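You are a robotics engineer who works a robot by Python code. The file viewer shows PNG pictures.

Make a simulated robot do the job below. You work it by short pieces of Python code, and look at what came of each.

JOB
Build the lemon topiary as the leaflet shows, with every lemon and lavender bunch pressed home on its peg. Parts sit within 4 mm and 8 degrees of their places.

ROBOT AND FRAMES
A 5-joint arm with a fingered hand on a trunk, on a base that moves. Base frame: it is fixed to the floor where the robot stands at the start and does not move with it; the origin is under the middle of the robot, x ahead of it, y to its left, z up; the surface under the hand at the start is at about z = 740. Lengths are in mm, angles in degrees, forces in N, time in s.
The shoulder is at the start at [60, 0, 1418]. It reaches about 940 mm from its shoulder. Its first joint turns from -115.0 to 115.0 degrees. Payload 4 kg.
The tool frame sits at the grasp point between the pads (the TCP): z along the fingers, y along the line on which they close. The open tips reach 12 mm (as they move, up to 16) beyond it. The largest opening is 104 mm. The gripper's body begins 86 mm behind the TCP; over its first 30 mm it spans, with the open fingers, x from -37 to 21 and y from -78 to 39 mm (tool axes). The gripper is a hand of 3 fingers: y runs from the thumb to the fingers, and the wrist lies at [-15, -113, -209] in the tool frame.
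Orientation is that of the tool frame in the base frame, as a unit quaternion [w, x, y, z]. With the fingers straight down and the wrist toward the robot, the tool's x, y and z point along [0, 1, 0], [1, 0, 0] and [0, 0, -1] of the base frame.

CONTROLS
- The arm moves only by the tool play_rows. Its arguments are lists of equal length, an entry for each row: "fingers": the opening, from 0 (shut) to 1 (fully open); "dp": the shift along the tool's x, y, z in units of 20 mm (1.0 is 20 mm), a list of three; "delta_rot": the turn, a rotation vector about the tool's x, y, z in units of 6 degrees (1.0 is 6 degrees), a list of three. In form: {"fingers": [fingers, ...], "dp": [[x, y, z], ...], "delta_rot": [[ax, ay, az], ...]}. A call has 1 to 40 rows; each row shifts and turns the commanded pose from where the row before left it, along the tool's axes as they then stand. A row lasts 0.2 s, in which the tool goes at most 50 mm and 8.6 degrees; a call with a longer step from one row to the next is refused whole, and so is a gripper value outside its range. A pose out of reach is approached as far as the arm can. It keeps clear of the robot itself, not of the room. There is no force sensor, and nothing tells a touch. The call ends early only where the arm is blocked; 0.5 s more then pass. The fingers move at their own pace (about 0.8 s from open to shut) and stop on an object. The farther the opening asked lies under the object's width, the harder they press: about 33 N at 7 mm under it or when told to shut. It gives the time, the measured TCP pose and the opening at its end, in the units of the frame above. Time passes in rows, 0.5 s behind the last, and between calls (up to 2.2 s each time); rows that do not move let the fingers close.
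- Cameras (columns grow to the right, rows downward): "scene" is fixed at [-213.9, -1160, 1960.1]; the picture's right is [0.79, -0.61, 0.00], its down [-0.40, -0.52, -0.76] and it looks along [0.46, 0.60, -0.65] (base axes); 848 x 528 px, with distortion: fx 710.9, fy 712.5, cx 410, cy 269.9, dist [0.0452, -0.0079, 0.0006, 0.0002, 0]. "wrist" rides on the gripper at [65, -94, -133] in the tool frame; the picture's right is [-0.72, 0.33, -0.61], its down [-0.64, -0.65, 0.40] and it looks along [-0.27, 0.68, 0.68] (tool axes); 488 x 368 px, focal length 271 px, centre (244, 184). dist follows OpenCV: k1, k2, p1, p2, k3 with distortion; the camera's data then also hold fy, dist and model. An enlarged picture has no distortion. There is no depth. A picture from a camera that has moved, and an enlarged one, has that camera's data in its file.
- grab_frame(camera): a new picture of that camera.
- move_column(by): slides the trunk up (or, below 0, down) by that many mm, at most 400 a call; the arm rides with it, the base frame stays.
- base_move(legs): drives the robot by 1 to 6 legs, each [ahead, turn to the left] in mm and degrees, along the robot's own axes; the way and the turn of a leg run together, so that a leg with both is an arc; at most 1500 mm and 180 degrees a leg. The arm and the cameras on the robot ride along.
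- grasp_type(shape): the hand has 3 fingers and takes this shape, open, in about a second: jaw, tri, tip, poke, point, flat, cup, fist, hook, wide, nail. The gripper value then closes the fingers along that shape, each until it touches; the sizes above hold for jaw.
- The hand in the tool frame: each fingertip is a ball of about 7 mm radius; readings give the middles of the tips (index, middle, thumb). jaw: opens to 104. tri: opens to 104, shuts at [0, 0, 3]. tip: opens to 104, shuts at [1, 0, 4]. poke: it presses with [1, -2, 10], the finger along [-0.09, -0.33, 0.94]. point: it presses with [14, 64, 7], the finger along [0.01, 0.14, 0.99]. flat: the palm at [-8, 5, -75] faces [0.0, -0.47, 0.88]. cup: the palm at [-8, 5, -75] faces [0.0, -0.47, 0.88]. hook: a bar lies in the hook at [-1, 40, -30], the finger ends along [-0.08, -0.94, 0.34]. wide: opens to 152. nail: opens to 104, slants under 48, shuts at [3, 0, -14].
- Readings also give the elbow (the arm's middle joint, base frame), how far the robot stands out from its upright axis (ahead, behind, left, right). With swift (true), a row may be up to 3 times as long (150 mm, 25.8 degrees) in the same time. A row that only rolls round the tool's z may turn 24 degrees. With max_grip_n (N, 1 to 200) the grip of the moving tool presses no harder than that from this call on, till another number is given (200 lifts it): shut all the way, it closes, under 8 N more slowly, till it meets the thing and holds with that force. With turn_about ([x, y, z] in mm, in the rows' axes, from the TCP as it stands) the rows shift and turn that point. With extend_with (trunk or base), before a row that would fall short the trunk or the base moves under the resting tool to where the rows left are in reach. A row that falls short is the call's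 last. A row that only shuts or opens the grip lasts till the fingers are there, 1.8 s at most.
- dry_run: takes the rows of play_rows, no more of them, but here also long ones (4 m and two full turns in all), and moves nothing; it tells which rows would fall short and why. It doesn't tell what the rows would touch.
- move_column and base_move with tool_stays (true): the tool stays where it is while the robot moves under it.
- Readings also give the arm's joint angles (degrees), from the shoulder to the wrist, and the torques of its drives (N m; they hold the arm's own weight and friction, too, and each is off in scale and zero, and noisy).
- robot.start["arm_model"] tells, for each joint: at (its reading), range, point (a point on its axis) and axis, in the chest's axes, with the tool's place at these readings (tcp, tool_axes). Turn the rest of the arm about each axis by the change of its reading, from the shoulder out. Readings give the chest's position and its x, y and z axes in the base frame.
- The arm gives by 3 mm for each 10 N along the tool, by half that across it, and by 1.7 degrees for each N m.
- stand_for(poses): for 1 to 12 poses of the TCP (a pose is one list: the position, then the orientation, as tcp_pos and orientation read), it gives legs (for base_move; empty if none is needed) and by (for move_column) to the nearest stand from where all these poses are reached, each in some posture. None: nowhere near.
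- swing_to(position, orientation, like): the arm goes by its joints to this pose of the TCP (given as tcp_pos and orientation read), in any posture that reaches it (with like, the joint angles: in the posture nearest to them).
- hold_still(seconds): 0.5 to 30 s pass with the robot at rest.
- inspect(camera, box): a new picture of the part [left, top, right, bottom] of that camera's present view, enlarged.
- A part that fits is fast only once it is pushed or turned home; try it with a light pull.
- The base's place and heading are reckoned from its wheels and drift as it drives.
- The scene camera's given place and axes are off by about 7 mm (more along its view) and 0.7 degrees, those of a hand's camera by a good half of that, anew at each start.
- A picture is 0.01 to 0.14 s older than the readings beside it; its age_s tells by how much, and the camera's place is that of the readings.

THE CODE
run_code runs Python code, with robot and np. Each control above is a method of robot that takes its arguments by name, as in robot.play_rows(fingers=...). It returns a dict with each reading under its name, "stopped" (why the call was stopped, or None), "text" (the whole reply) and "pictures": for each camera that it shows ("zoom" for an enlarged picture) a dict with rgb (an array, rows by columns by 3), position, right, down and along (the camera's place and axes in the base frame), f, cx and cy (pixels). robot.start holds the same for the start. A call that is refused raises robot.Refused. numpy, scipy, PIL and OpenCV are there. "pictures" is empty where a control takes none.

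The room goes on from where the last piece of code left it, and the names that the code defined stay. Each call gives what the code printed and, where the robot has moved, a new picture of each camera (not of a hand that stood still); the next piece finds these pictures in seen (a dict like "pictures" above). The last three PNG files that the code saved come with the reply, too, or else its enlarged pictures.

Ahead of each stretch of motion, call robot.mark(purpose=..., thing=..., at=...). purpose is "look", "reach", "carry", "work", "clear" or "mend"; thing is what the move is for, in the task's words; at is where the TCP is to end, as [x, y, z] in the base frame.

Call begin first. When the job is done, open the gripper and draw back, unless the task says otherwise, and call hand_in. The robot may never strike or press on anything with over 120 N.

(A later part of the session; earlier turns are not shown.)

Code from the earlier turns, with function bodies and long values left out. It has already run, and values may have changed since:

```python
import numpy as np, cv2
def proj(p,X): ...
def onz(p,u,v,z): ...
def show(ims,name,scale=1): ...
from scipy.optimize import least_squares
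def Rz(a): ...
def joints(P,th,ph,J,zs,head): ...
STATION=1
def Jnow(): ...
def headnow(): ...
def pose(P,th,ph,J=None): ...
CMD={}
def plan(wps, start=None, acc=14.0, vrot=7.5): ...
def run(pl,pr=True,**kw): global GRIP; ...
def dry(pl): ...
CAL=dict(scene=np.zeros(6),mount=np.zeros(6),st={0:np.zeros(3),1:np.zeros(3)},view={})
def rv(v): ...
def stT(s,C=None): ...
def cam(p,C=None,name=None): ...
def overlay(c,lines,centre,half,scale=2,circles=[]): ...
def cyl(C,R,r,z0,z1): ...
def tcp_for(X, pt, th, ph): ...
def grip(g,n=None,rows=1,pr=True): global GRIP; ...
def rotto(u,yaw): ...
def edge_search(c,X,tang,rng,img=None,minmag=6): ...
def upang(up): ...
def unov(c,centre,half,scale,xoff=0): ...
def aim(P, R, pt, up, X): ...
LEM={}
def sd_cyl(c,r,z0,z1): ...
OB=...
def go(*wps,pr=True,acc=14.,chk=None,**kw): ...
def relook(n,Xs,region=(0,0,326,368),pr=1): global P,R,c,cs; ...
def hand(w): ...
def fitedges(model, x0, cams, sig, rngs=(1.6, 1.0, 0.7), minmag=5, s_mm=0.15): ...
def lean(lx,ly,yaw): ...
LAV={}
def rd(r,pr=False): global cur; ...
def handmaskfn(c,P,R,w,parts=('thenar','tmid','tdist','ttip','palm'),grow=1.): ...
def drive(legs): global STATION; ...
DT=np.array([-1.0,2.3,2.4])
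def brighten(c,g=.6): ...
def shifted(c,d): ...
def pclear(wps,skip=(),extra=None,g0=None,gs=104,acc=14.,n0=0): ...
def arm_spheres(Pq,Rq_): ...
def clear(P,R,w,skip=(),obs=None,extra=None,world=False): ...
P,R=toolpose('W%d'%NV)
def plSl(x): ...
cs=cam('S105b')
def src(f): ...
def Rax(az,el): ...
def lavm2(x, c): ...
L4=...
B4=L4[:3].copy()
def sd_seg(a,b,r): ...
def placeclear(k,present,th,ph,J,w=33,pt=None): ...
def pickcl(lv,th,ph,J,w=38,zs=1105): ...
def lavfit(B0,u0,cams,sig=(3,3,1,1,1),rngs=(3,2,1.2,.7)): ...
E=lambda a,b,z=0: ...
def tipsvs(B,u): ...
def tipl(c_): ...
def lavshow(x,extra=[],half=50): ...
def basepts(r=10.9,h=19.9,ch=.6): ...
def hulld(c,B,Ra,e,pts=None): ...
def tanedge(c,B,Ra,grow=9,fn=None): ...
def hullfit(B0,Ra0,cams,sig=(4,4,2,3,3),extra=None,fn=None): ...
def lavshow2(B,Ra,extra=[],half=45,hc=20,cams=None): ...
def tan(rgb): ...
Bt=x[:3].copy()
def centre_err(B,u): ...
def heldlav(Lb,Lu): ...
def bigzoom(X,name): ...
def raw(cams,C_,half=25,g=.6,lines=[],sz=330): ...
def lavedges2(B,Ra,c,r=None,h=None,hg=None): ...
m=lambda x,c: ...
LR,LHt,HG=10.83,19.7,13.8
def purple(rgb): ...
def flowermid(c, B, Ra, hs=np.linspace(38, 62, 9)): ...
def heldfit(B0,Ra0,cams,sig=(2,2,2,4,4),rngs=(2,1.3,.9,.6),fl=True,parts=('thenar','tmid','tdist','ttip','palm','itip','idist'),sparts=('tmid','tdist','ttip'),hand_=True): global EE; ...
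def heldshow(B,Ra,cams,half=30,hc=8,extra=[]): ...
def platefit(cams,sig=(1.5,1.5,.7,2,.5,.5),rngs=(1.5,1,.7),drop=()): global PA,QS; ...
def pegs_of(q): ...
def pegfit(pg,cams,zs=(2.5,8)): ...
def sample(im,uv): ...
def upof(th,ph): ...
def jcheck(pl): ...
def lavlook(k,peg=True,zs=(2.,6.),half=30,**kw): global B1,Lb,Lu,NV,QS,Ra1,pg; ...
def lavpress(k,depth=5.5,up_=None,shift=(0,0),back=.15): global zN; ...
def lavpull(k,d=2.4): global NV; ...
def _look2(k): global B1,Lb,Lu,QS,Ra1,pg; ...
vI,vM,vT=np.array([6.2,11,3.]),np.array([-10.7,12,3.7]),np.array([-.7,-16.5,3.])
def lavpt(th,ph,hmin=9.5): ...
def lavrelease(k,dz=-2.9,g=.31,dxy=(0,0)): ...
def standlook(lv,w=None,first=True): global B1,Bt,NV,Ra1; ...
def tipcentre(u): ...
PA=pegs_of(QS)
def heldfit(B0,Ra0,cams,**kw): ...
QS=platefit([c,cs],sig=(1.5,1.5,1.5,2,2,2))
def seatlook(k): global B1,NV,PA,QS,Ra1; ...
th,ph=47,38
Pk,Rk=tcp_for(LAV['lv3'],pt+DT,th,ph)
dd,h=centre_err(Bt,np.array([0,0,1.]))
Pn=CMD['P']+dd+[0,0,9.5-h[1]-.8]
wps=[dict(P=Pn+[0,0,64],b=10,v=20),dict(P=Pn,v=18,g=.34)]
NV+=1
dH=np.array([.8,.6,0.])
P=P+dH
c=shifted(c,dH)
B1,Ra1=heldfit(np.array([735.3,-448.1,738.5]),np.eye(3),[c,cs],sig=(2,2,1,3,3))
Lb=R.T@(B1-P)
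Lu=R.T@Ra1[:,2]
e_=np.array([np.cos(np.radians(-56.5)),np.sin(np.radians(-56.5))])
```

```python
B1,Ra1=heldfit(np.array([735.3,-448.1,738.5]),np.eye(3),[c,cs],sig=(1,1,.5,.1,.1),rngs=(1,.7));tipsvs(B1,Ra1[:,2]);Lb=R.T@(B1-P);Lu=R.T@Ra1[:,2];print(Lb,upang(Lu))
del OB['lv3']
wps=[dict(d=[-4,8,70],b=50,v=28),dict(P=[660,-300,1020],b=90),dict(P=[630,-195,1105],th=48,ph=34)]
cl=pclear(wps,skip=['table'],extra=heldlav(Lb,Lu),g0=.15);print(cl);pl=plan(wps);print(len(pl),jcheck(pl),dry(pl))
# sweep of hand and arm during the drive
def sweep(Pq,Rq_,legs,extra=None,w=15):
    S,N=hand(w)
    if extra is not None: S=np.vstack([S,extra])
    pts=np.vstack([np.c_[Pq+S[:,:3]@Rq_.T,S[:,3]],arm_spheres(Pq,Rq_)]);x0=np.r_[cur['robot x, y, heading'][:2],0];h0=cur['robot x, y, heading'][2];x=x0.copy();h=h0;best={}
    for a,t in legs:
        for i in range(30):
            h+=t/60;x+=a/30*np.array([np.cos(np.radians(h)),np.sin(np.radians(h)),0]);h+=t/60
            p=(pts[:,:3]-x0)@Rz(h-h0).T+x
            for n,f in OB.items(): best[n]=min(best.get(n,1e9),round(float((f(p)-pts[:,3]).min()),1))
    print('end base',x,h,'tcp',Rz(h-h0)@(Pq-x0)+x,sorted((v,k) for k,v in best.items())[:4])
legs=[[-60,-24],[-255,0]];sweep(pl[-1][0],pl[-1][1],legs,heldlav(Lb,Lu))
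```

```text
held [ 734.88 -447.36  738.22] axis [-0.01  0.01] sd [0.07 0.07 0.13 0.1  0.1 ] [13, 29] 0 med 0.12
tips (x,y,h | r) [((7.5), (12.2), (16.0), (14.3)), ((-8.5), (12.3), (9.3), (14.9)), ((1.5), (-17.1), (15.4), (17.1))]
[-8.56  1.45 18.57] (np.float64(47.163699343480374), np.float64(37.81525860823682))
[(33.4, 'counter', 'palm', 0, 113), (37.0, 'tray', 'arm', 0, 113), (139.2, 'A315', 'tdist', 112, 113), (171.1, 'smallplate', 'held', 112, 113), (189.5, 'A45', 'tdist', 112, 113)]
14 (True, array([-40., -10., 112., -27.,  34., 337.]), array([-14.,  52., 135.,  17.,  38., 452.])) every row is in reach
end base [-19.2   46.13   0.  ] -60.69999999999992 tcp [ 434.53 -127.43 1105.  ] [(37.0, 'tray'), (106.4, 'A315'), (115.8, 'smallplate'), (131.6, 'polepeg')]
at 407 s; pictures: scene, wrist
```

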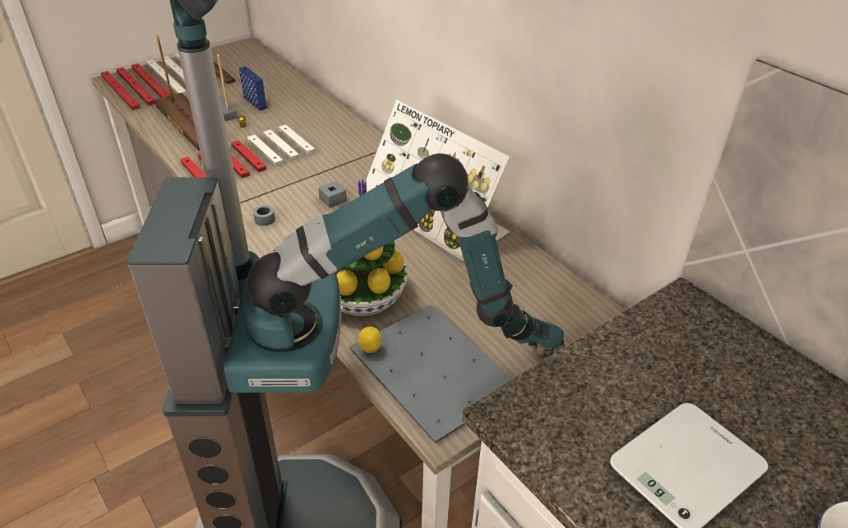

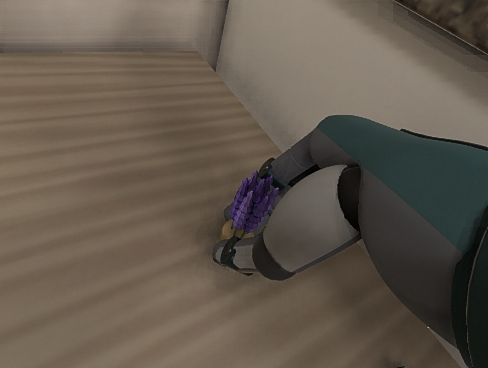

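```python
wps=[dict(d=[-4,8,70],b=50,v=28),dict(P=[670,-320,985],b=90),dict(P=[635,-195,1068],th=48,ph=34)]
pl=plan(wps);print(pclear(wps,skip=['table'],extra=heldlav(Lb,Lu),g0=.15));sweep(pl[-1][0],pl[-1][1],legs,heldlav(Lb,Lu))
robot.mark(purpose='carry',thing='lavender bunch',at=(PA[225]+[0,0,20]).tolist());go(*wps);drive(legs)
NV+=1;relook(NV,PA[225]+[0,0,25],region=(0,0,488,368));print(Jnow(),stT(STATION),CAL['st'][STATION],P,cur['grip_width'],cur['fingertips'])
B=P+R@Lb;Ra=rotto(R@Lu,0)
show([overlay(c,plSl(QS),QS[:3],300,1.1)]+raw([c],B+[0,0,25],45,lines=cyl(B,Ra,LR,0,LHt)+[[B,B+72*Ra[:,2]]]),'a.png')
```

```text
[(33.4, 'counter', 'palm', 0, 106), (37.0, 'tray', 'arm', 0, 106), (130.2, 'A315', 'tdist', 105, 106), (152.3, 'smallplate', 'ttip', 105, 106), (172.0, 'onB270', 'ttip', 105, 106)]
end base [-19.2   46.13   0.  ] -60.69999999999992 tcp [ 439.1  -129.46 1068.  ] [(37.0, 'tray'), (84.5, 'smallplate'), (94.7, 'A315'), (110.3, 'onB270')]
t 410.4 rows 14 P [ 634.46 -193.85 1068.33] err [-0.54  1.15  0.33] ang [ 3.77 48.12 34.27] aerr [0.25 0.12 0.27] grip 11.6 tq [-1.54, -7.22, -8.22, -0.73, 0.08] 
t 413.7 chest [-21.2, 38.8, 1104.8] -59.6 cmd [ 440.95 -131.36 1067.9 ] [-19.45  48.11  34.24] 11.6
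W127 2 marks; view [ 0.   -0.   -0.09  0.01  0.   -0.  ] hand-cmd [-0.16  1.61  0.43]
[  9.16 -12.96] (array([[ 1.,  0.,  0.],
       [-0.,  1., -0.],
       [-0.,  0.,  1.]]), array([ 0.96, -2.35,  0.  ])) [ 1.15 -2.24 -0.28] [ 441.11 -134.22 1068.33] 11.6 [[7.4, 10.2, 3.6], [-11.3, 11.3, 4.0], [1.3, -17.5, 2.5]]
at 414 s; pictures: scene, wrist, t.png, a.png
```

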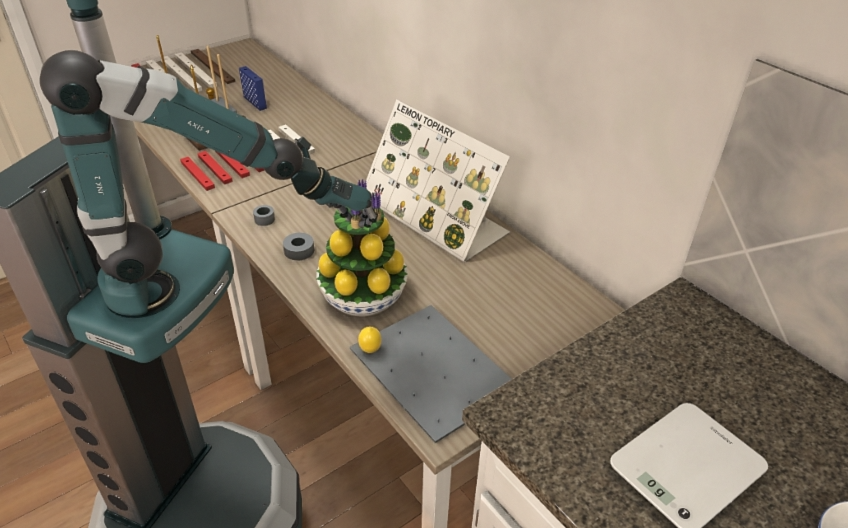

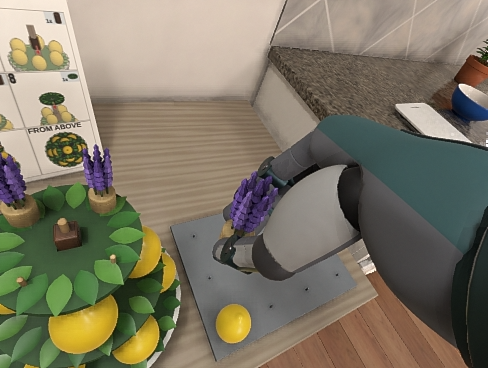

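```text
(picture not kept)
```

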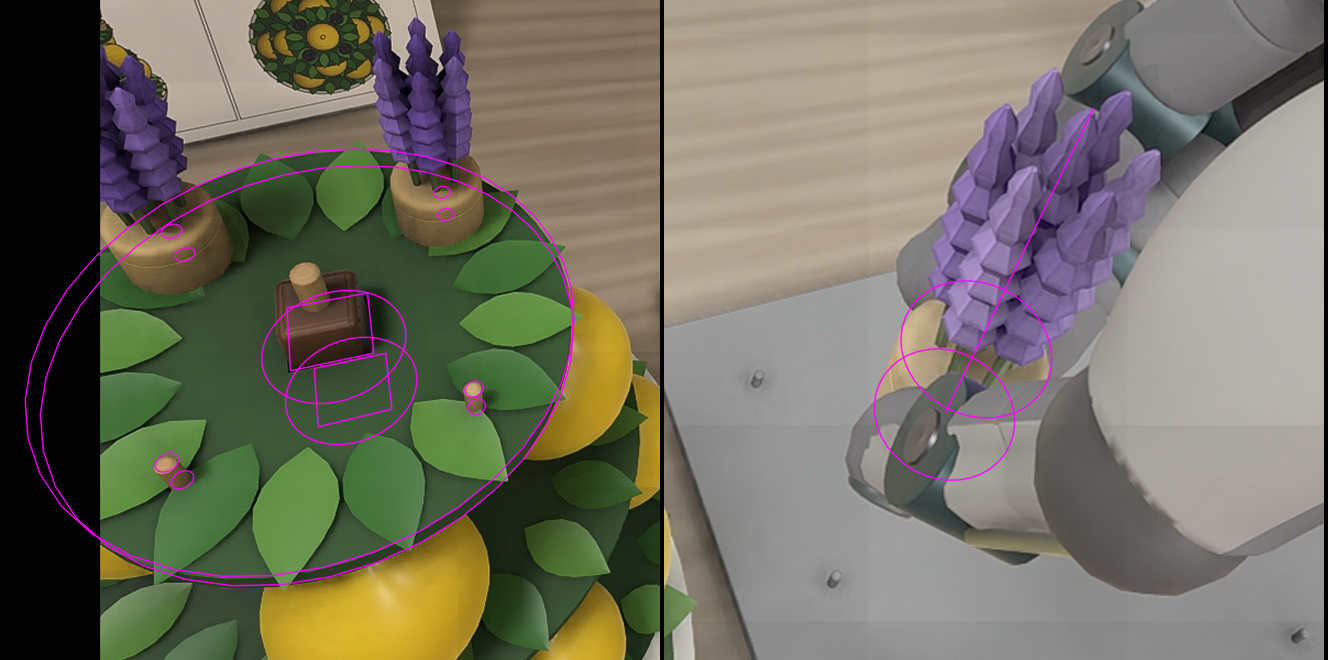

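```python
thc,phc=47.2,37.5
Ph,Rh=tcp_for(PA[225]+[0,0,11+6],Lb,thc,phc)
wps=[dict(P=Ph+[-4,-7,32],th=thc,ph=phc,b=25,v=28),dict(P=Ph,v=13)]
cl=pclear(wps,extra=heldlav(Lb,Lu),g0=.15);print(cl);assert cl[0][0]>7
robot.mark(purpose='carry',thing='lavender bunch',at=Ph.tolist());go(*wps)
NV+=1;relook(NV,PA[225]+[0,0,25],region=(0,0,488,368));B=P+R@Lb;Ra=rotto(R@Lu,0);print(cur['fingertips'])
show(raw([c,cs],B+[0,0,15],45,lines=cyl(B,Ra,LR,0,LHt)+[[B,B+72*Ra[:,2]]]+[(l,(255,255,0)) for l in cyl(PA[225],np.eye(3),2,0,11)]),'a.png')
```

```text
[(13.0, 'smallplate', 'held', 26, 27), (17.8, 'A315', 'imid', 26, 27), (18.1, 'pole', 'held', 26, 27), (24.0, 'polepeg', 'itip', 26, 27), (37.0, 'tray', 'arm', 0, 27)]
t 415.5 rows 7 P [ 477.75  -55.41 1018.68] err [-1.04 -0.15  0.01] ang [-9.28 47.25 37.57] aerr [-0.05  0.05  0.07] grip 11.1 tq [-1.15, -9.51, -7.21, -0.88, 0.1] 
W128 14 marks; view [-0.04  0.07  0.12  0.02  0.   -0.01] hand-cmd [ 0.09  0.17 -0.18]
[[7.4, 10.2, 3.6], [-11.3, 11.3, 4.0], [1.3, -17.5, 2.5]]
at 415 s; pictures: scene, wrist, t.png, a.png
```

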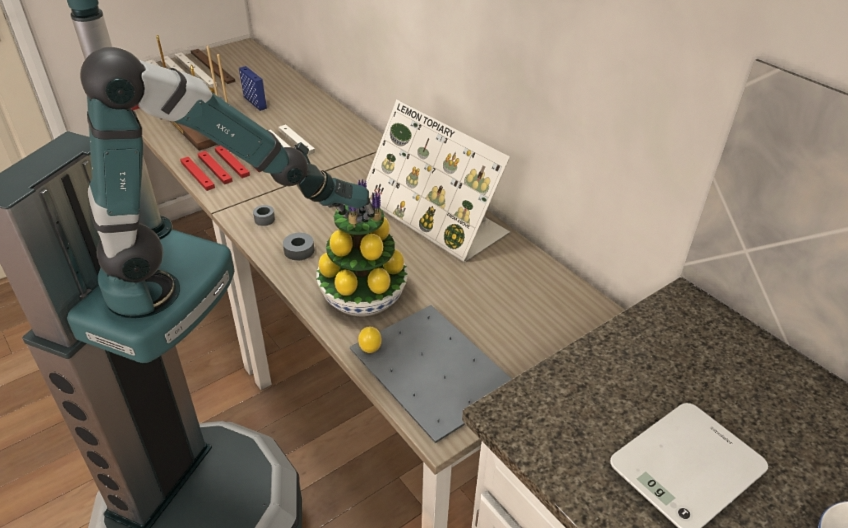

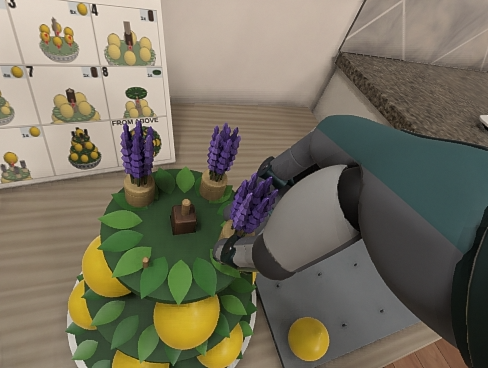

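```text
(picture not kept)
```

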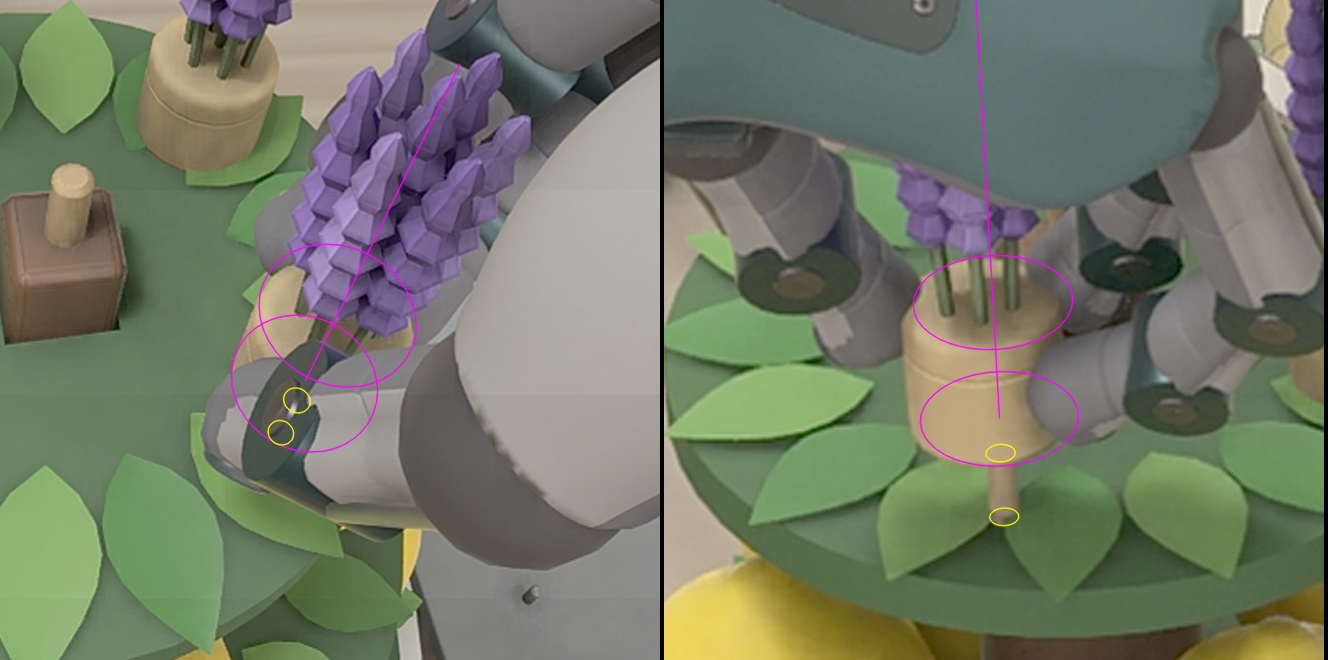

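```python
def _hf(B0,Ra0,cams,sig=(2,2,2,4,4),rngs=(2,1.3,.9,.6),fl=True,parts=('thenar','tmid','tdist','ttip','palm','itip','idist'),sparts=('tmid','tdist','ttip'),tipray=None):
    x=np.zeros(5);pz=lambda x:(B0+x[:3],rv(Ra0@[x[3],x[4],0])@Ra0);cb=[brighten(c_) for c_ in cams];w=cur['grip_width']
    for c_ in cb:
        c_['_tan']=tan(c_['rgb'])*1.6
        c_['mask']=handmaskfn(c_,P+R@DT,R,max(w,12),parts=parts if np.linalg.norm(c_['position']-B0)<600 else sparts,grow=.6)
    for rng in rngs:
        B,Ra=pz(x);E=[];F=[]
        for c_,c0 in zip(cb,cams):
            X,T=lavedges2(B,Ra,c_);px=c_['f']/((B-c_['position'])@c_['along']);e,n,ok=edge_search(c_,X,T,max(2,rng*px),minmag=3)
            ok&=c_['mask'](e)
            t=np.maximum(*[sample(c_['_tan'][...,None],(e+k*n*px*.9)[None])[0,:,0] for k in(1,-1)]);ok&=t>70
            E.append((c_,e,n/px,ok))
            if fl and np.linalg.norm(c_['position']-B0)>600: F+=flowermid(c0,B,Ra)
        def res(x):
            B,Ra=pz(x);u=Ra[:,2];tp=[]
            if tipray is not None: tp=(proj(cams[0],B+72.2*u)-tipray)/(cams[0]['f']/((B+72*u-cams[0]['position'])@cams[0]['along']));tp=np.tile(tp/.4,6)
            return np.concatenate([((proj(c_,lavedges2(B,Ra,c_)[0])-e)*n).sum(1)[ok]/.15 for c_,e,n,ok in E]+[[((X-B)-u*((X-B)@u))@n/.5 for X,n,_ in F],x/np.array(sig),tp])
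        s=least_squares(res,x,loss='cauchy');x=s.x
    B,Ra=pz(x);print('held',B,'axis',np.degrees(Ra[:2,2]),'sd',np.sqrt(np.diag(np.linalg.inv(s.jac.T@s.jac))),[int(e[3].sum()) for e in E],len(F),'med',round(np.median(np.abs(s.fun))*.15,2))
    global EE;EE=E
    return B,Ra
def uvraw(c_,C_,half,a,b,k=0,sz=330):
    d=(C_-c_['position'])@c_['along'];h=half*c_['f']/d;return unov(c_,C_,h,sz/h,664*k)(a,b)
tipuv=uvraw(c,B+[0,0,15],45,450,75)
KW=dict(parts=('thenar','tmid','tdist','ttip','palm'),sparts=('mtip','mdist','palm'),tipray=tipuv)
B1,Ra1=heldfit(B+[-1.9,.2,.3],Ra,[c,cs]);tipsvs(B1,Ra1[:,2]);Lb=R.T@(B1-P);Lu=R.T@Ra1[:,2]
QS=platefit([c,cs]);PA=pegs_of(QS);pg=PA[225].copy();print(pegfit(pg,[cs],zs=(2.5,8))-pg,Lb,upang(Lu),B1-pg)
heldshow(B1,Ra1,[c,cs],half=45,hc=15,extra=[(l,(255,255,0)) for l in cyl(pg,np.eye(3),2,0,11)])
show([overlay(c,plSl(QS),QS[:3],330,1.3)],'b.png')
```

```text
held [479.1  -59.92 997.92] axis [0.13 0.94] sd [0.07 0.08 0.1  0.19 0.19] [7, 36] 0 med 0.04
tips (x,y,h | r) [((8.4), (13.0), (17.6), (15.5)), ((-8.3), (13.9), (9.2), (16.2)), ((2.5), (-14.7), (16.6), (14.9))]
plate [511.53 -32.15 980.97  -2.36   0.1    0.02] [0.05 0.05 0.08 0.11 0.09 0.1 ] [54, 43] 0.08
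peg [480.57 -60.5 ] [1.06 1.71] [12] 0.07
[0.01 0.16 0.  ] [-8.87 -0.15 18.56] (np.float64(47.27997315524231), np.float64(38.97079256786151)) [-1.46  0.74 16.89]
at 415 s; pictures: a.png, b.png
```

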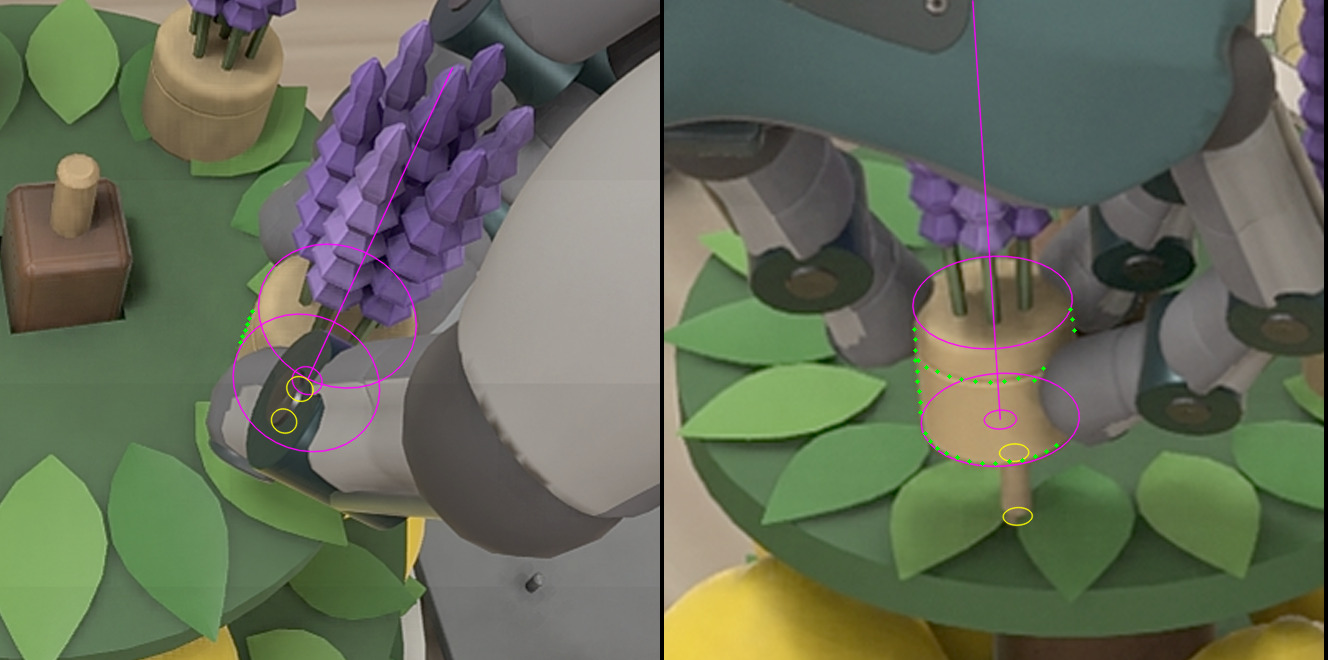

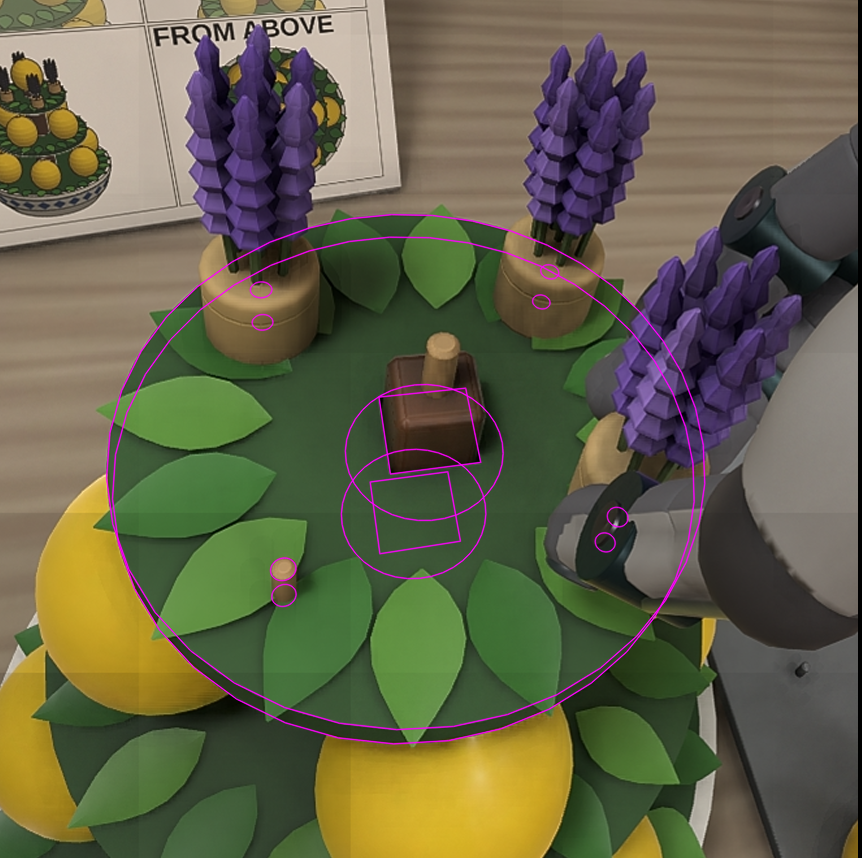

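```python
w_=aim(P,R,Lb,upof(47.3,38.3),pg);wp=dict(w_,P=w_['P']+[0,0,12.8],v=3)
robot.mark(purpose='carry',thing='lavender bunch',at=wp['P'].tolist());go(wp,acc=8)
lavlook(225,peg=False,half=45);print(pegfit(pg,[cs],zs=(1.5,5))-pg)
```

```text
t 416.2 rows 2 P [ 480.97  -56.72 1012.8 ] err [ 0.73 -0.56 -1.77] ang [-9.42 47.16 37.92] aerr [-0.01 -0.08 -0.3 ] grip 11.1 tq [-0.86, -9.58, -7.37, -0.87, 0.05] 
W129 10 marks; view [-0.33  0.17  0.15  0.01  0.01  0.02] hand-cmd [ 0.06  0.07 -0.94]
held [480.3  -60.69 993.72] axis [-0.39  0.96] sd [0.07 0.08 0.1  0.19 0.19] [7, 36] 0 med 0.05
tips (x,y,h | r) [((8.5), (13.2), (16.8), (15.7)), ((-8.3), (14.0), (8.5), (16.3)), ((2.5), (-14.5), (16.0), (14.8))]
plate [511.24 -32.59 981.24  -2.4    0.11   0.25] [0.09 0.06 0.13 0.12 0.12 0.14] [54, 36] 0.13
base-peg [ 0.02  0.34 12.3 ] tilt vs plate [-0.5   0.71] in tool [-8.59 -0.19 17.97] [47.7 39.3] grip 11.1
peg [480.23 -60.81] [1.07 1.74] [12] 0.1
[-0.02  0.28  0.  ]
at 416 s; pictures: scene, wrist, t.png, a.png
```

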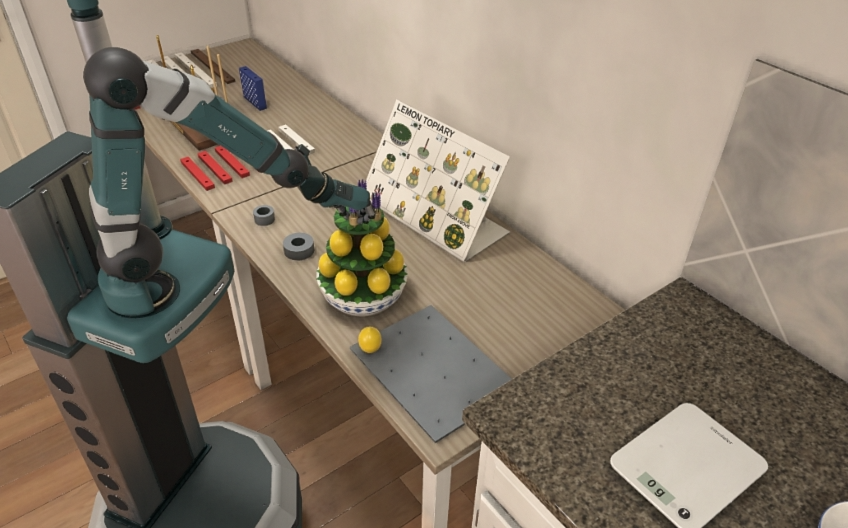

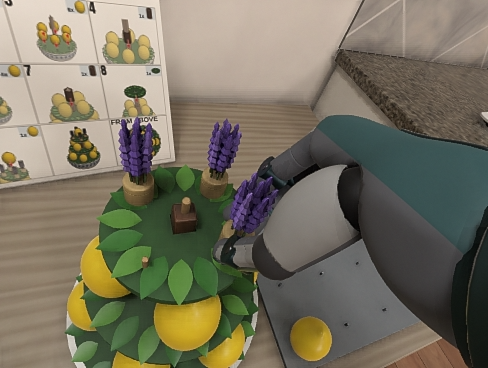

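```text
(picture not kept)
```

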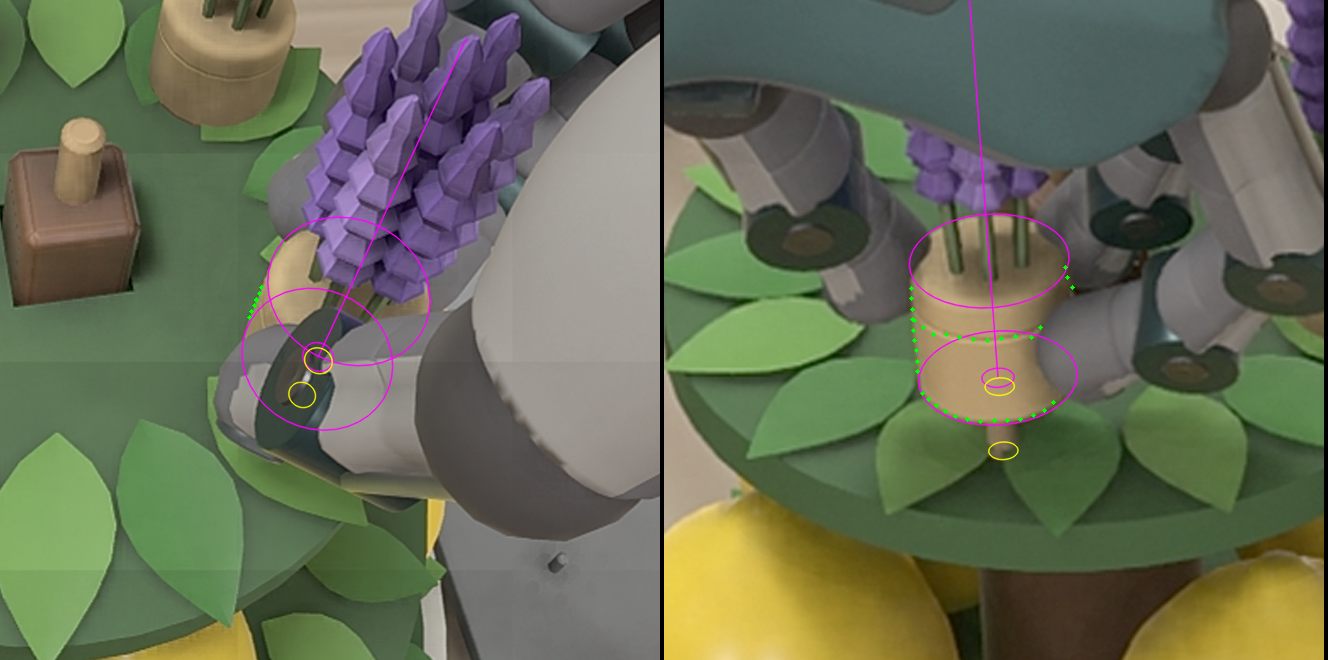

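```python
KW['tipray']=None;KW['sig']=(2,2,2,1.5,1.5);pg=pg+[0,.25,-.2]
lavpress(225,up_=upof(47.25,38.3),depth=6.2,back=-.4)
```

```text
t 418.7 rows 10 P [ 479.87  -56.27 1002.11] err [-0.35  0.11  0.43] ang [-9.29 47.31 38.42] aerr [ 0.15 -0.02 -0.09] grip 11.2 tq [-1.46, -10.59, -7.65, -0.78, 0.09] 
dtq [-0.6  -1.01 -0.28  0.09]
W130 10 marks; view [ 0.21  0.19 -0.18 -0.08  0.    0.01] hand-cmd [-0.02  0.45 -0.13]
held [480.02 -61.23 981.3 ] axis [-2.04  5.36] sd [0.21 0.29 0.13 1.   0.74] [2, 36] 0 med 0.15
tips (x,y,h | r) [((7.8), (13.5), (15.9), (15.6)), ((-7.7), (15.8), (8.7), (17.6)), ((2.6), (-13.6), (17.6), (13.9))]
plate [511.31 -32.32 981.26  -2.21  -0.48   0.95] [0.07 0.05 0.11 0.14 0.13 0.14] [49, 36] 0.1
base-peg [-0.4  -0.31 -0.19] tilt vs plate [-1.56  4.41] in tool [-9.52  0.18 17.91] [50. 46.] grip 11.2
at 419 s; pictures: scene, wrist, t.png, a.png
```

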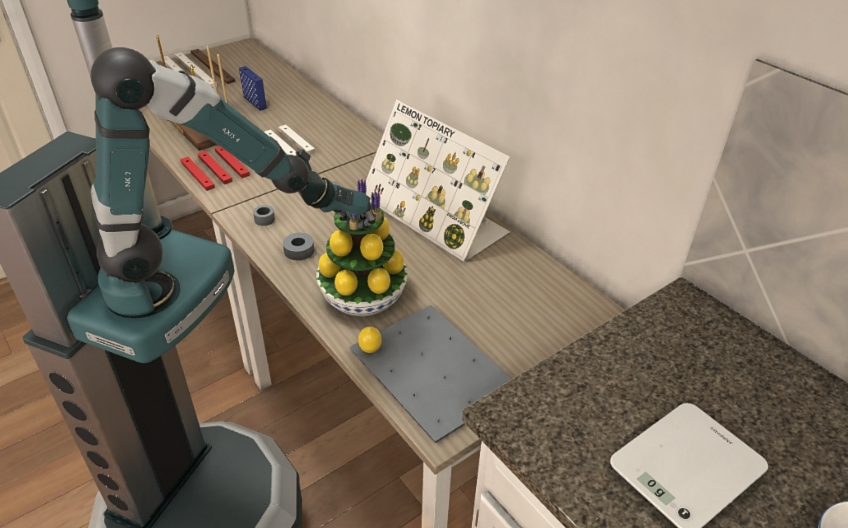

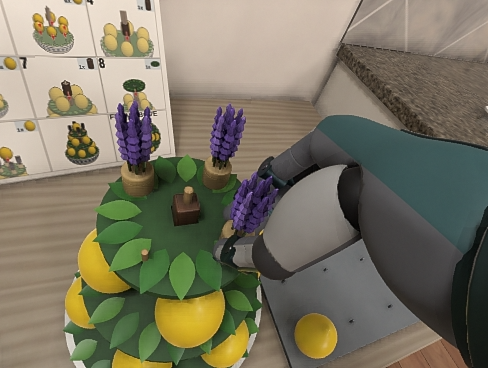

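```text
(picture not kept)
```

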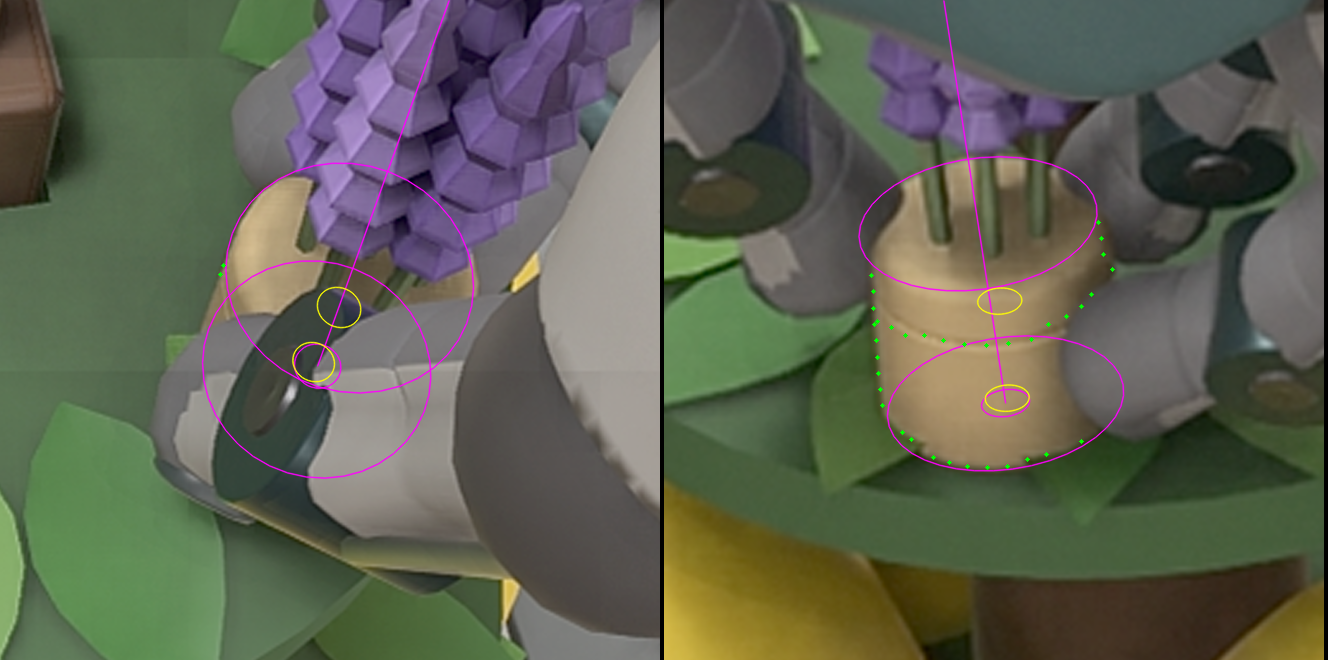

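```python
def track(c0,uv,c1,hw=22,s=30):
    u,v=np.int32(np.round(uv));T=c0['rgb'][v-hw:v+hw,u-hw:u+hw];I=c1['rgb'][v-hw-s:v+hw+s,u-hw-s:u+hw+s]
    m=cv2.matchTemplate(I,T,cv2.TM_CCOEFF_NORMED);j,i=np.unravel_index(m.argmax(),m.shape);return uv+[i-s,j-s],round(float(m.max()),2)
TIP0=('W128',tipuv.copy())
def heldfit(B0,Ra0,cams,**kw):
    k_={**KW,**kw}
    if TIP0 is not None:
        k_['tipray'],sc=track(cam(TIP0[0]),TIP0[1],cams[0]);print('tip',k_['tipray']-TIP0[1],sc)
    return _hf(B0,Ra0,cams,**k_)
KW['sig']=(2,2,2,4,4)
B1,Ra1=heldfit(pg,np.eye(3),[c,cs]);Lb=R.T@(B1-P);Lu=R.T@Ra1[:,2];QS=platefit([c,cs],sig=(1.5,1.5,1.5,2,2,2));Rr=lean(QS[4],QS[5],0)
print('base-peg',Rr.T@(B1-pegs_of(QS)[225]),'tilt vs plate',np.degrees((Rr.T@Ra1[:,2])[:2]))
lavpull(225,d=2.0)
```

```text
tip [ 0. -1.] 0.97
held [479.97 -60.46 981.5 ] axis [0.18 0.64] sd [0.08 0.1  0.11 0.2  0.2 ] [3, 34] 0 med 0.05
plate [511.3  -32.33 981.28  -2.24  -0.52   0.97] [0.07 0.05 0.11 0.14 0.12 0.14] [48, 35] 0.08
base-peg [-0.41  0.45  0.03] tilt vs plate [ 0.71 -0.32]
t 419.4 rows 2 P [ 478.44  -57.7  1003.05] err [-1.77 -1.32 -0.63] ang [-9.58 47.26 38.13] aerr [-0.13 -0.08 -0.38] grip 11.2 tq [-1.17, -11.37, -8.09, -0.93, 0.09] 
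W131 10 marks; view [ 0.32  0.07  0.21  0.02 -0.04 -0.  ] hand-cmd [-0.47  0.01 -0.77]
tip [-5. -3.] 0.89
held [479.67 -61.53 982.65] axis [0.72 1.73] sd [0.08 0.1  0.1  0.19 0.19] [4, 35] 0 med 0.06
plate [510.13 -32.6  981.65  -1.05   0.32   1.66] [0.06 0.04 0.1  0.11 0.11 0.12] [52, 37] 0.08
base-peg [-0.16  0.27 -0.02] tilt vs plate [0.39 0.07] in tool [-9.45  0.09 17.95] grip 11.2
bunch moved [-0.3  -1.07  1.14] peg foot moved [-0.56 -0.9   1.19] plate [-1.17 -0.27  0.37  1.19  0.85  0.69]
at 419 s; pictures: scene, wrist, t.png, a.png
```

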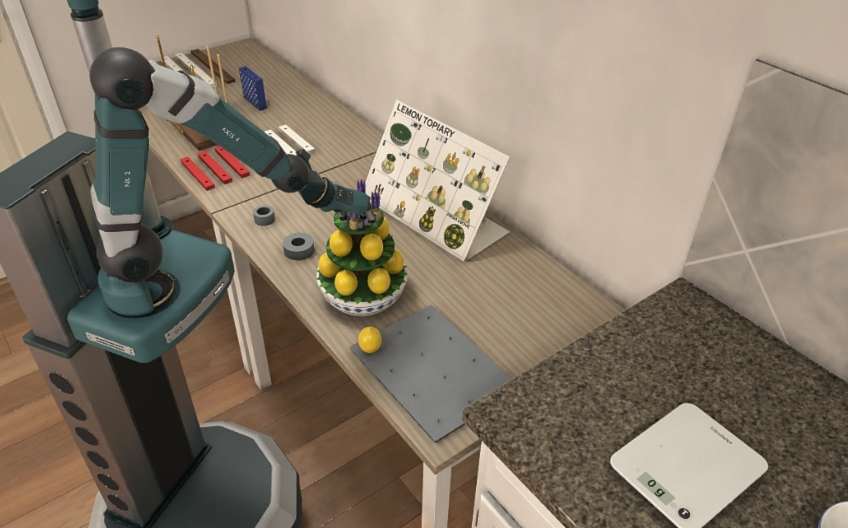

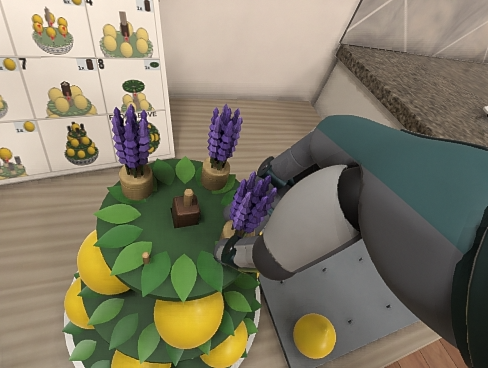

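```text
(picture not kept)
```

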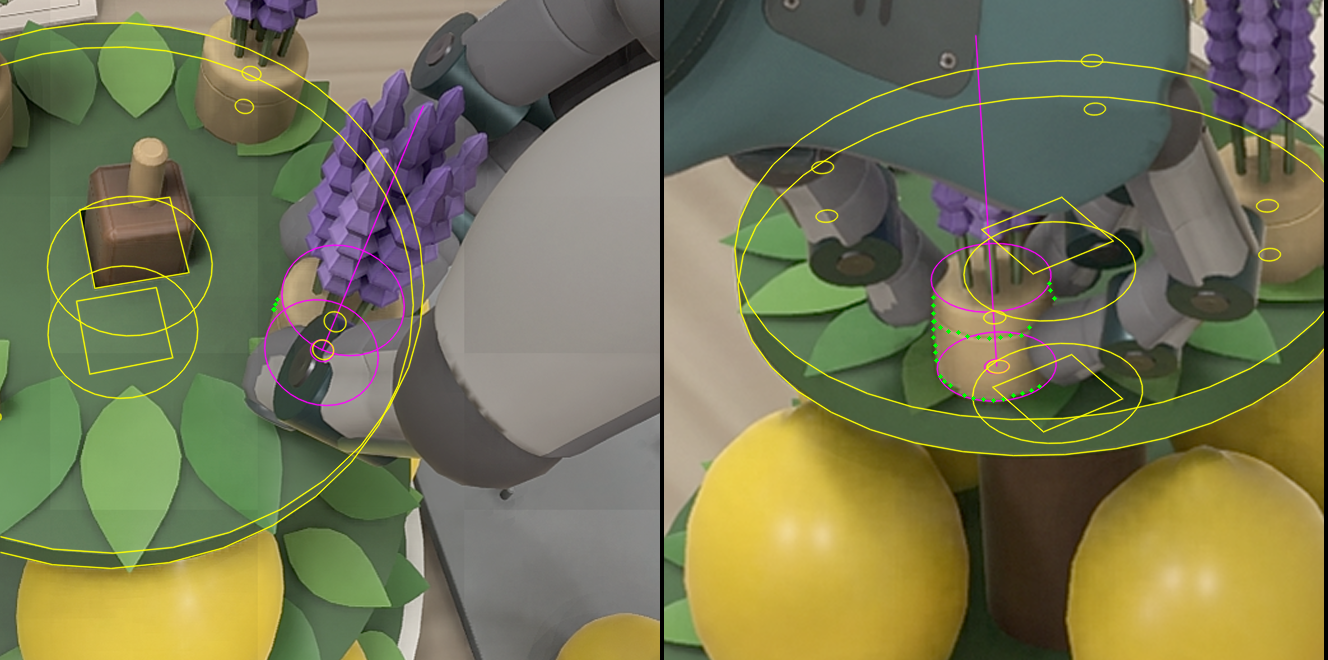

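```python
lavrelease(225,dz=-2.8,g=.34,dxy=(.3,.3));TIP0=None;KW=dict(parts=('thenar','tmid','tdist','ttip','palm'),sparts=('mtip','mdist','palm'))
seatlook(225)
m=lambda x,c:lavedges2(x[:3],Rax(x[3],x[4]),c)
print(fitedges(m,L4[:5],[brighten(cam(n)) for n in('W113','W115','W120','W123')],np.array([2,2,.3,4,1.]),rngs=(2,1.2,.8),minmag=3),L4)
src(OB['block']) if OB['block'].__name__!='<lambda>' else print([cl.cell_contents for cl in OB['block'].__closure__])
```

```text
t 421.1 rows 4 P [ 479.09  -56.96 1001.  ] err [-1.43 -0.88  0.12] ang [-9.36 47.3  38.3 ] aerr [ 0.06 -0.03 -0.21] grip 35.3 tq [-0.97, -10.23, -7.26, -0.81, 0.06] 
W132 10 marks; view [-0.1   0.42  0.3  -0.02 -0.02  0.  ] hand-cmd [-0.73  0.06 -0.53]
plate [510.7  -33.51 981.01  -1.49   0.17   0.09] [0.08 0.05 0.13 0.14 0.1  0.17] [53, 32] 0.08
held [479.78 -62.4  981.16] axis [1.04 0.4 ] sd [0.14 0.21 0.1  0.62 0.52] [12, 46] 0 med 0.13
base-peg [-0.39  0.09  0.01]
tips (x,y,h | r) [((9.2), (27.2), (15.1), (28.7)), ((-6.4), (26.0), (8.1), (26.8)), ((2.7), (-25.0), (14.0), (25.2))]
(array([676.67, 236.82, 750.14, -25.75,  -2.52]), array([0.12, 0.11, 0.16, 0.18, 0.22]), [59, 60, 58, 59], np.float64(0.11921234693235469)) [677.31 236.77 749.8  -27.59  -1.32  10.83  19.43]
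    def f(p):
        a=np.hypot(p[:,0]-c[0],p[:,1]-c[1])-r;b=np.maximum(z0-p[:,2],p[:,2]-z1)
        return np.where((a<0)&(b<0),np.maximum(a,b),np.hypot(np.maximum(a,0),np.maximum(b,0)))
at 421 s; pictures: scene, wrist, t.png, a.png
```

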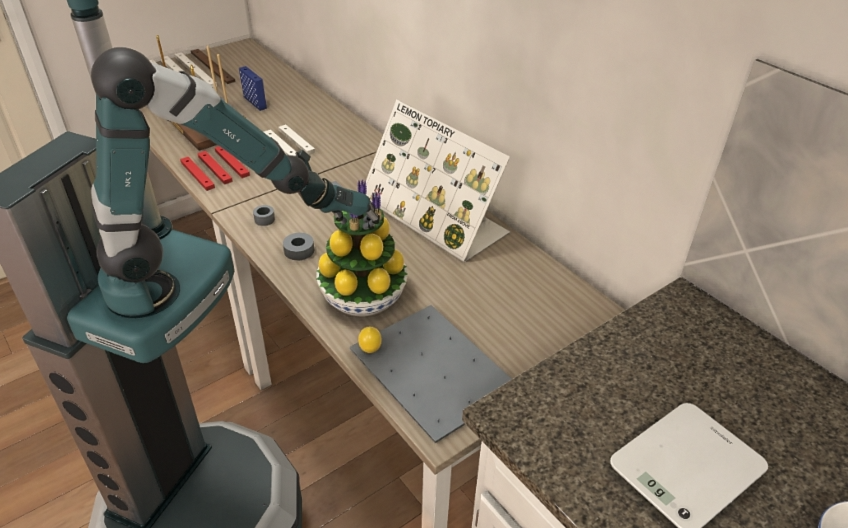

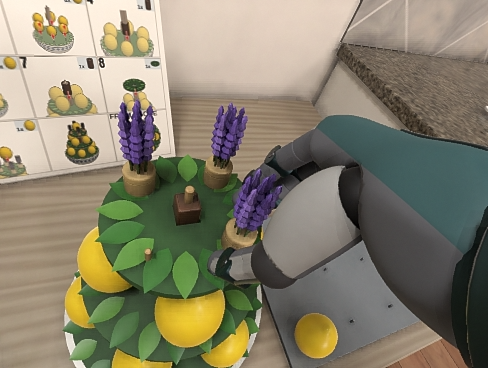

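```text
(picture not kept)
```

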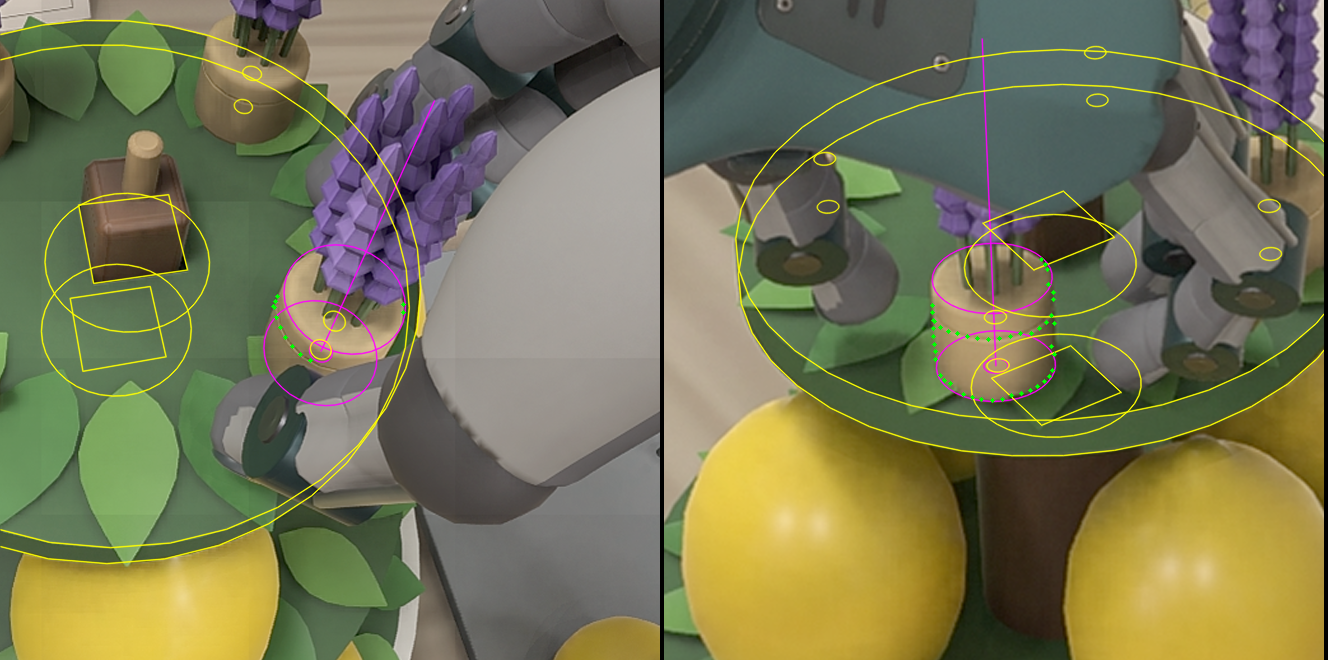

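```python
B4=np.array([677.,236.8,749.2]);az0=-27.
def lyingpose(Bq,az,bet,inc,hI=9.0,zM=7.6,J=None,skew=0):
    # hand posture for a bunch that lies on the table; returns theta, phi, heading needed
    b,i=np.radians(bet),np.radians(inc);u=np.array([-np.sin(b),0,-np.cos(b)]);v=np.array([np.cos(b),0,-np.sin(b)]);up=v*np.cos(i)+np.array([0,1,0])*np.sin(i)
    t,f=upang(up);m=(vI+vM)/2*np.array([1,0,1])+[0,-1.6,0]
    m=m+up*((vM-m)@up-(zM-10.85));pt=m-u*(hI-(vI-m)@u)
    Pq,Rq_=tcp_for(Bq,pt+DT,t,f);uw_=Rq_@u
    return dict(P=Pq,th=t,ph=f),Rq_,pt,u,np.degrees(np.arctan2(uw_[1],uw_[0])),[(round((q-pt)@u,1),round((q-pt)@up,1)) for q in(vI,vM,vT)]
C4=B4+8*np.array([np.cos(np.radians(az0)),np.sin(np.radians(az0)),0])
for bet,inc in((25,6),(30,0),(30,6),(30,10),(35,6),(40,6)):
    w_,Rq_,pt,u,az,hs=lyingpose(C4+[4,7,0],-120,bet,inc)
    print(bet,inc,round(w_['th'],1),round(w_['ph'],1),'az',round(az,1),np.array(hs).tolist(),clear(w_['P']+Rq_@DT,Rq_,40,skip=['lv4','tray'])[:4],np.round(upang(u),1),joints(w_['P'],w_['th'],w_['ph'],Jnow(),1105,headnow()).round())
print([cl.cell_contents for cl in OB['block'].__closure__],[cl.cell_contents for cl in OB['ring1'].__closure__],[cl.cell_contents for cl in OB['ring2'].__closure__])
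```

```text
25 6 15.8 69.5 az -121.5 [[9.0, 12.2], [15.5, -3.2], [11.9, 3.1]] [(1.5, 'bowl', 'wrist'), (2.0, 'table', 'mtip'), (14.7, 'ring1', 'wrist'), (15.6, 'on88', 'wrist')] [ 46.4 -37.8] [-77.  77.  86. -57.  70. 558.]
30 0 23.5 70.8 az -121.7 [[9.0, 11.7], [16.8, -3.2], [12.5, 5.8]] [(0.3, 'table', 'mtip'), (12.3, 'on88', 'wrist'), (13.4, 'bowl', 'wrist'), (29.6, 'bigplate', 'arm')] [ 43.8 -43.8] [-77.  72.  88. -47.  71. 552.]
30 6 19.5 66.0 az -120.0 [[9.0, 11.5], [16.8, -3.2], [12.5, 2.7]] [(2.0, 'table', 'mtip'), (6.1, 'bowl', 'wrist'), (12.4, 'on88', 'wrist'), (25.4, 'ring1', 'wrist')] [ 43.8 -43.8] [-77.  74.  87. -52.  66. 555.]
30 10 16.8 63.0 az -119.0 [[9.0, 11.3], [16.8, -3.2], [12.5, 0.7]] [(2.5, 'table', 'ttip'), (2.7, 'bowl', 'wrist'), (13.7, 'on88', 'wrist'), (19.4, 'ring1', 'wrist')] [ 43.8 -43.8] [-77.  76.  87. -55.  63. 557.]
35 6 23.1 62.4 az -118.2 [[9.0, 10.8], [18.1, -3.3], [13.0, 2.3]] [(2.0, 'table', 'mtip'), (12.1, 'on88', 'wrist'), (14.5, 'bowl', 'wrist'), (29.3, 'bigplate', 'arm')] [ 40.9 -49.3] [-77.  72.  88. -47.  62. 553.]
40 6 26.6 58.4 az -116.0 [[9.0, 10.0], [19.3, -3.3], [13.4, 1.8]] [(1.9, 'table', 'mtip'), (14.6, 'on88', 'wrist'), (23.9, 'bowl', 'wrist'), (29.8, 'bigplate', 'arm')] [ 37.7 -54.4] [-77.  71.  88. -42.  58. 553.]
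[array([674.7 , 360.54]), 45, 738, 780] [(466, 213), 40, 738, 770] [[460, 395], 30, 738, 769]
at 421 s; pictures: none, as the robot has not moved
```

```python
OB['A225']=sd_cyl(PA[225][:2].copy(),11,981,1054)
FP=np.array([-2.5,42,4.])+DT;thP=56.
def dirv(a): return np.array([np.cos(np.radians(a)),np.sin(np.radians(a)),0])
def pushpt(az,gap=0,hc=51,z=749.8,C=None):
    C=C4 if C is None else C
    X=C+(hc-8)*dirv(az)+(16.5+gap+8.5*abs(np.cos(np.radians(az-90-110))))*dirv(az+90);X[2]=z
    return tcp_for(X,FP,thP,0)[0]
P0=pushpt(az0,gap=5);print(P0)
wps=[dict(d=[0,0,30],b=8,v=18,g=.38),dict(d=[-6,-8,48],b=25,v=25),dict(P=[470,60,1095],b=70,th=thP,ph=10,g=.67),dict(P=P0+[-70,-10,190],ph=0,b=90),dict(P=P0+[-6,0,55],v=25)]
print(pclear(wps,n0=1));pl=plan(wps);print(len(pl),jcheck(pl),dry(pl))
arc=[dict(P=P0,v=16,b=4)]+[dict(P=pushpt(a),v=5,b=6) for a in np.arange(az0,-119,-13)]
print(pclear(wps+arc,n0=120,skip=['lv4','tray']))
```

```text
[687.79 234.55 758.51]
[(6.4, 'A225', 'ttip', 11, 175), (9.1, 'smallplate', 'mtip', 1, 175), (13.3, 'A315', 'idist', 1, 175), (23.4, 'A45', 'mtip', 58, 175), (26.1, 'pole', 'itip', 1, 175)]
23 (True, array([-79.,  -4.,  68.,  -2.,   0., 337.]), array([-50.,  62., 135.,  24.,  39., 618.])) every row is in reach
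[(4.0, 'leaflet', 'mdist', 188, 208), (4.8, 'table', 'itip', 188, 208), (39.9, 'leaffoot', 'mmid', 188, 208), (52.5, 'onB90', 'wrist', 207, 208), (53.5, 'smallplate', 'arm', 207, 208)]
at 421 s; pictures: scene, wrist
```

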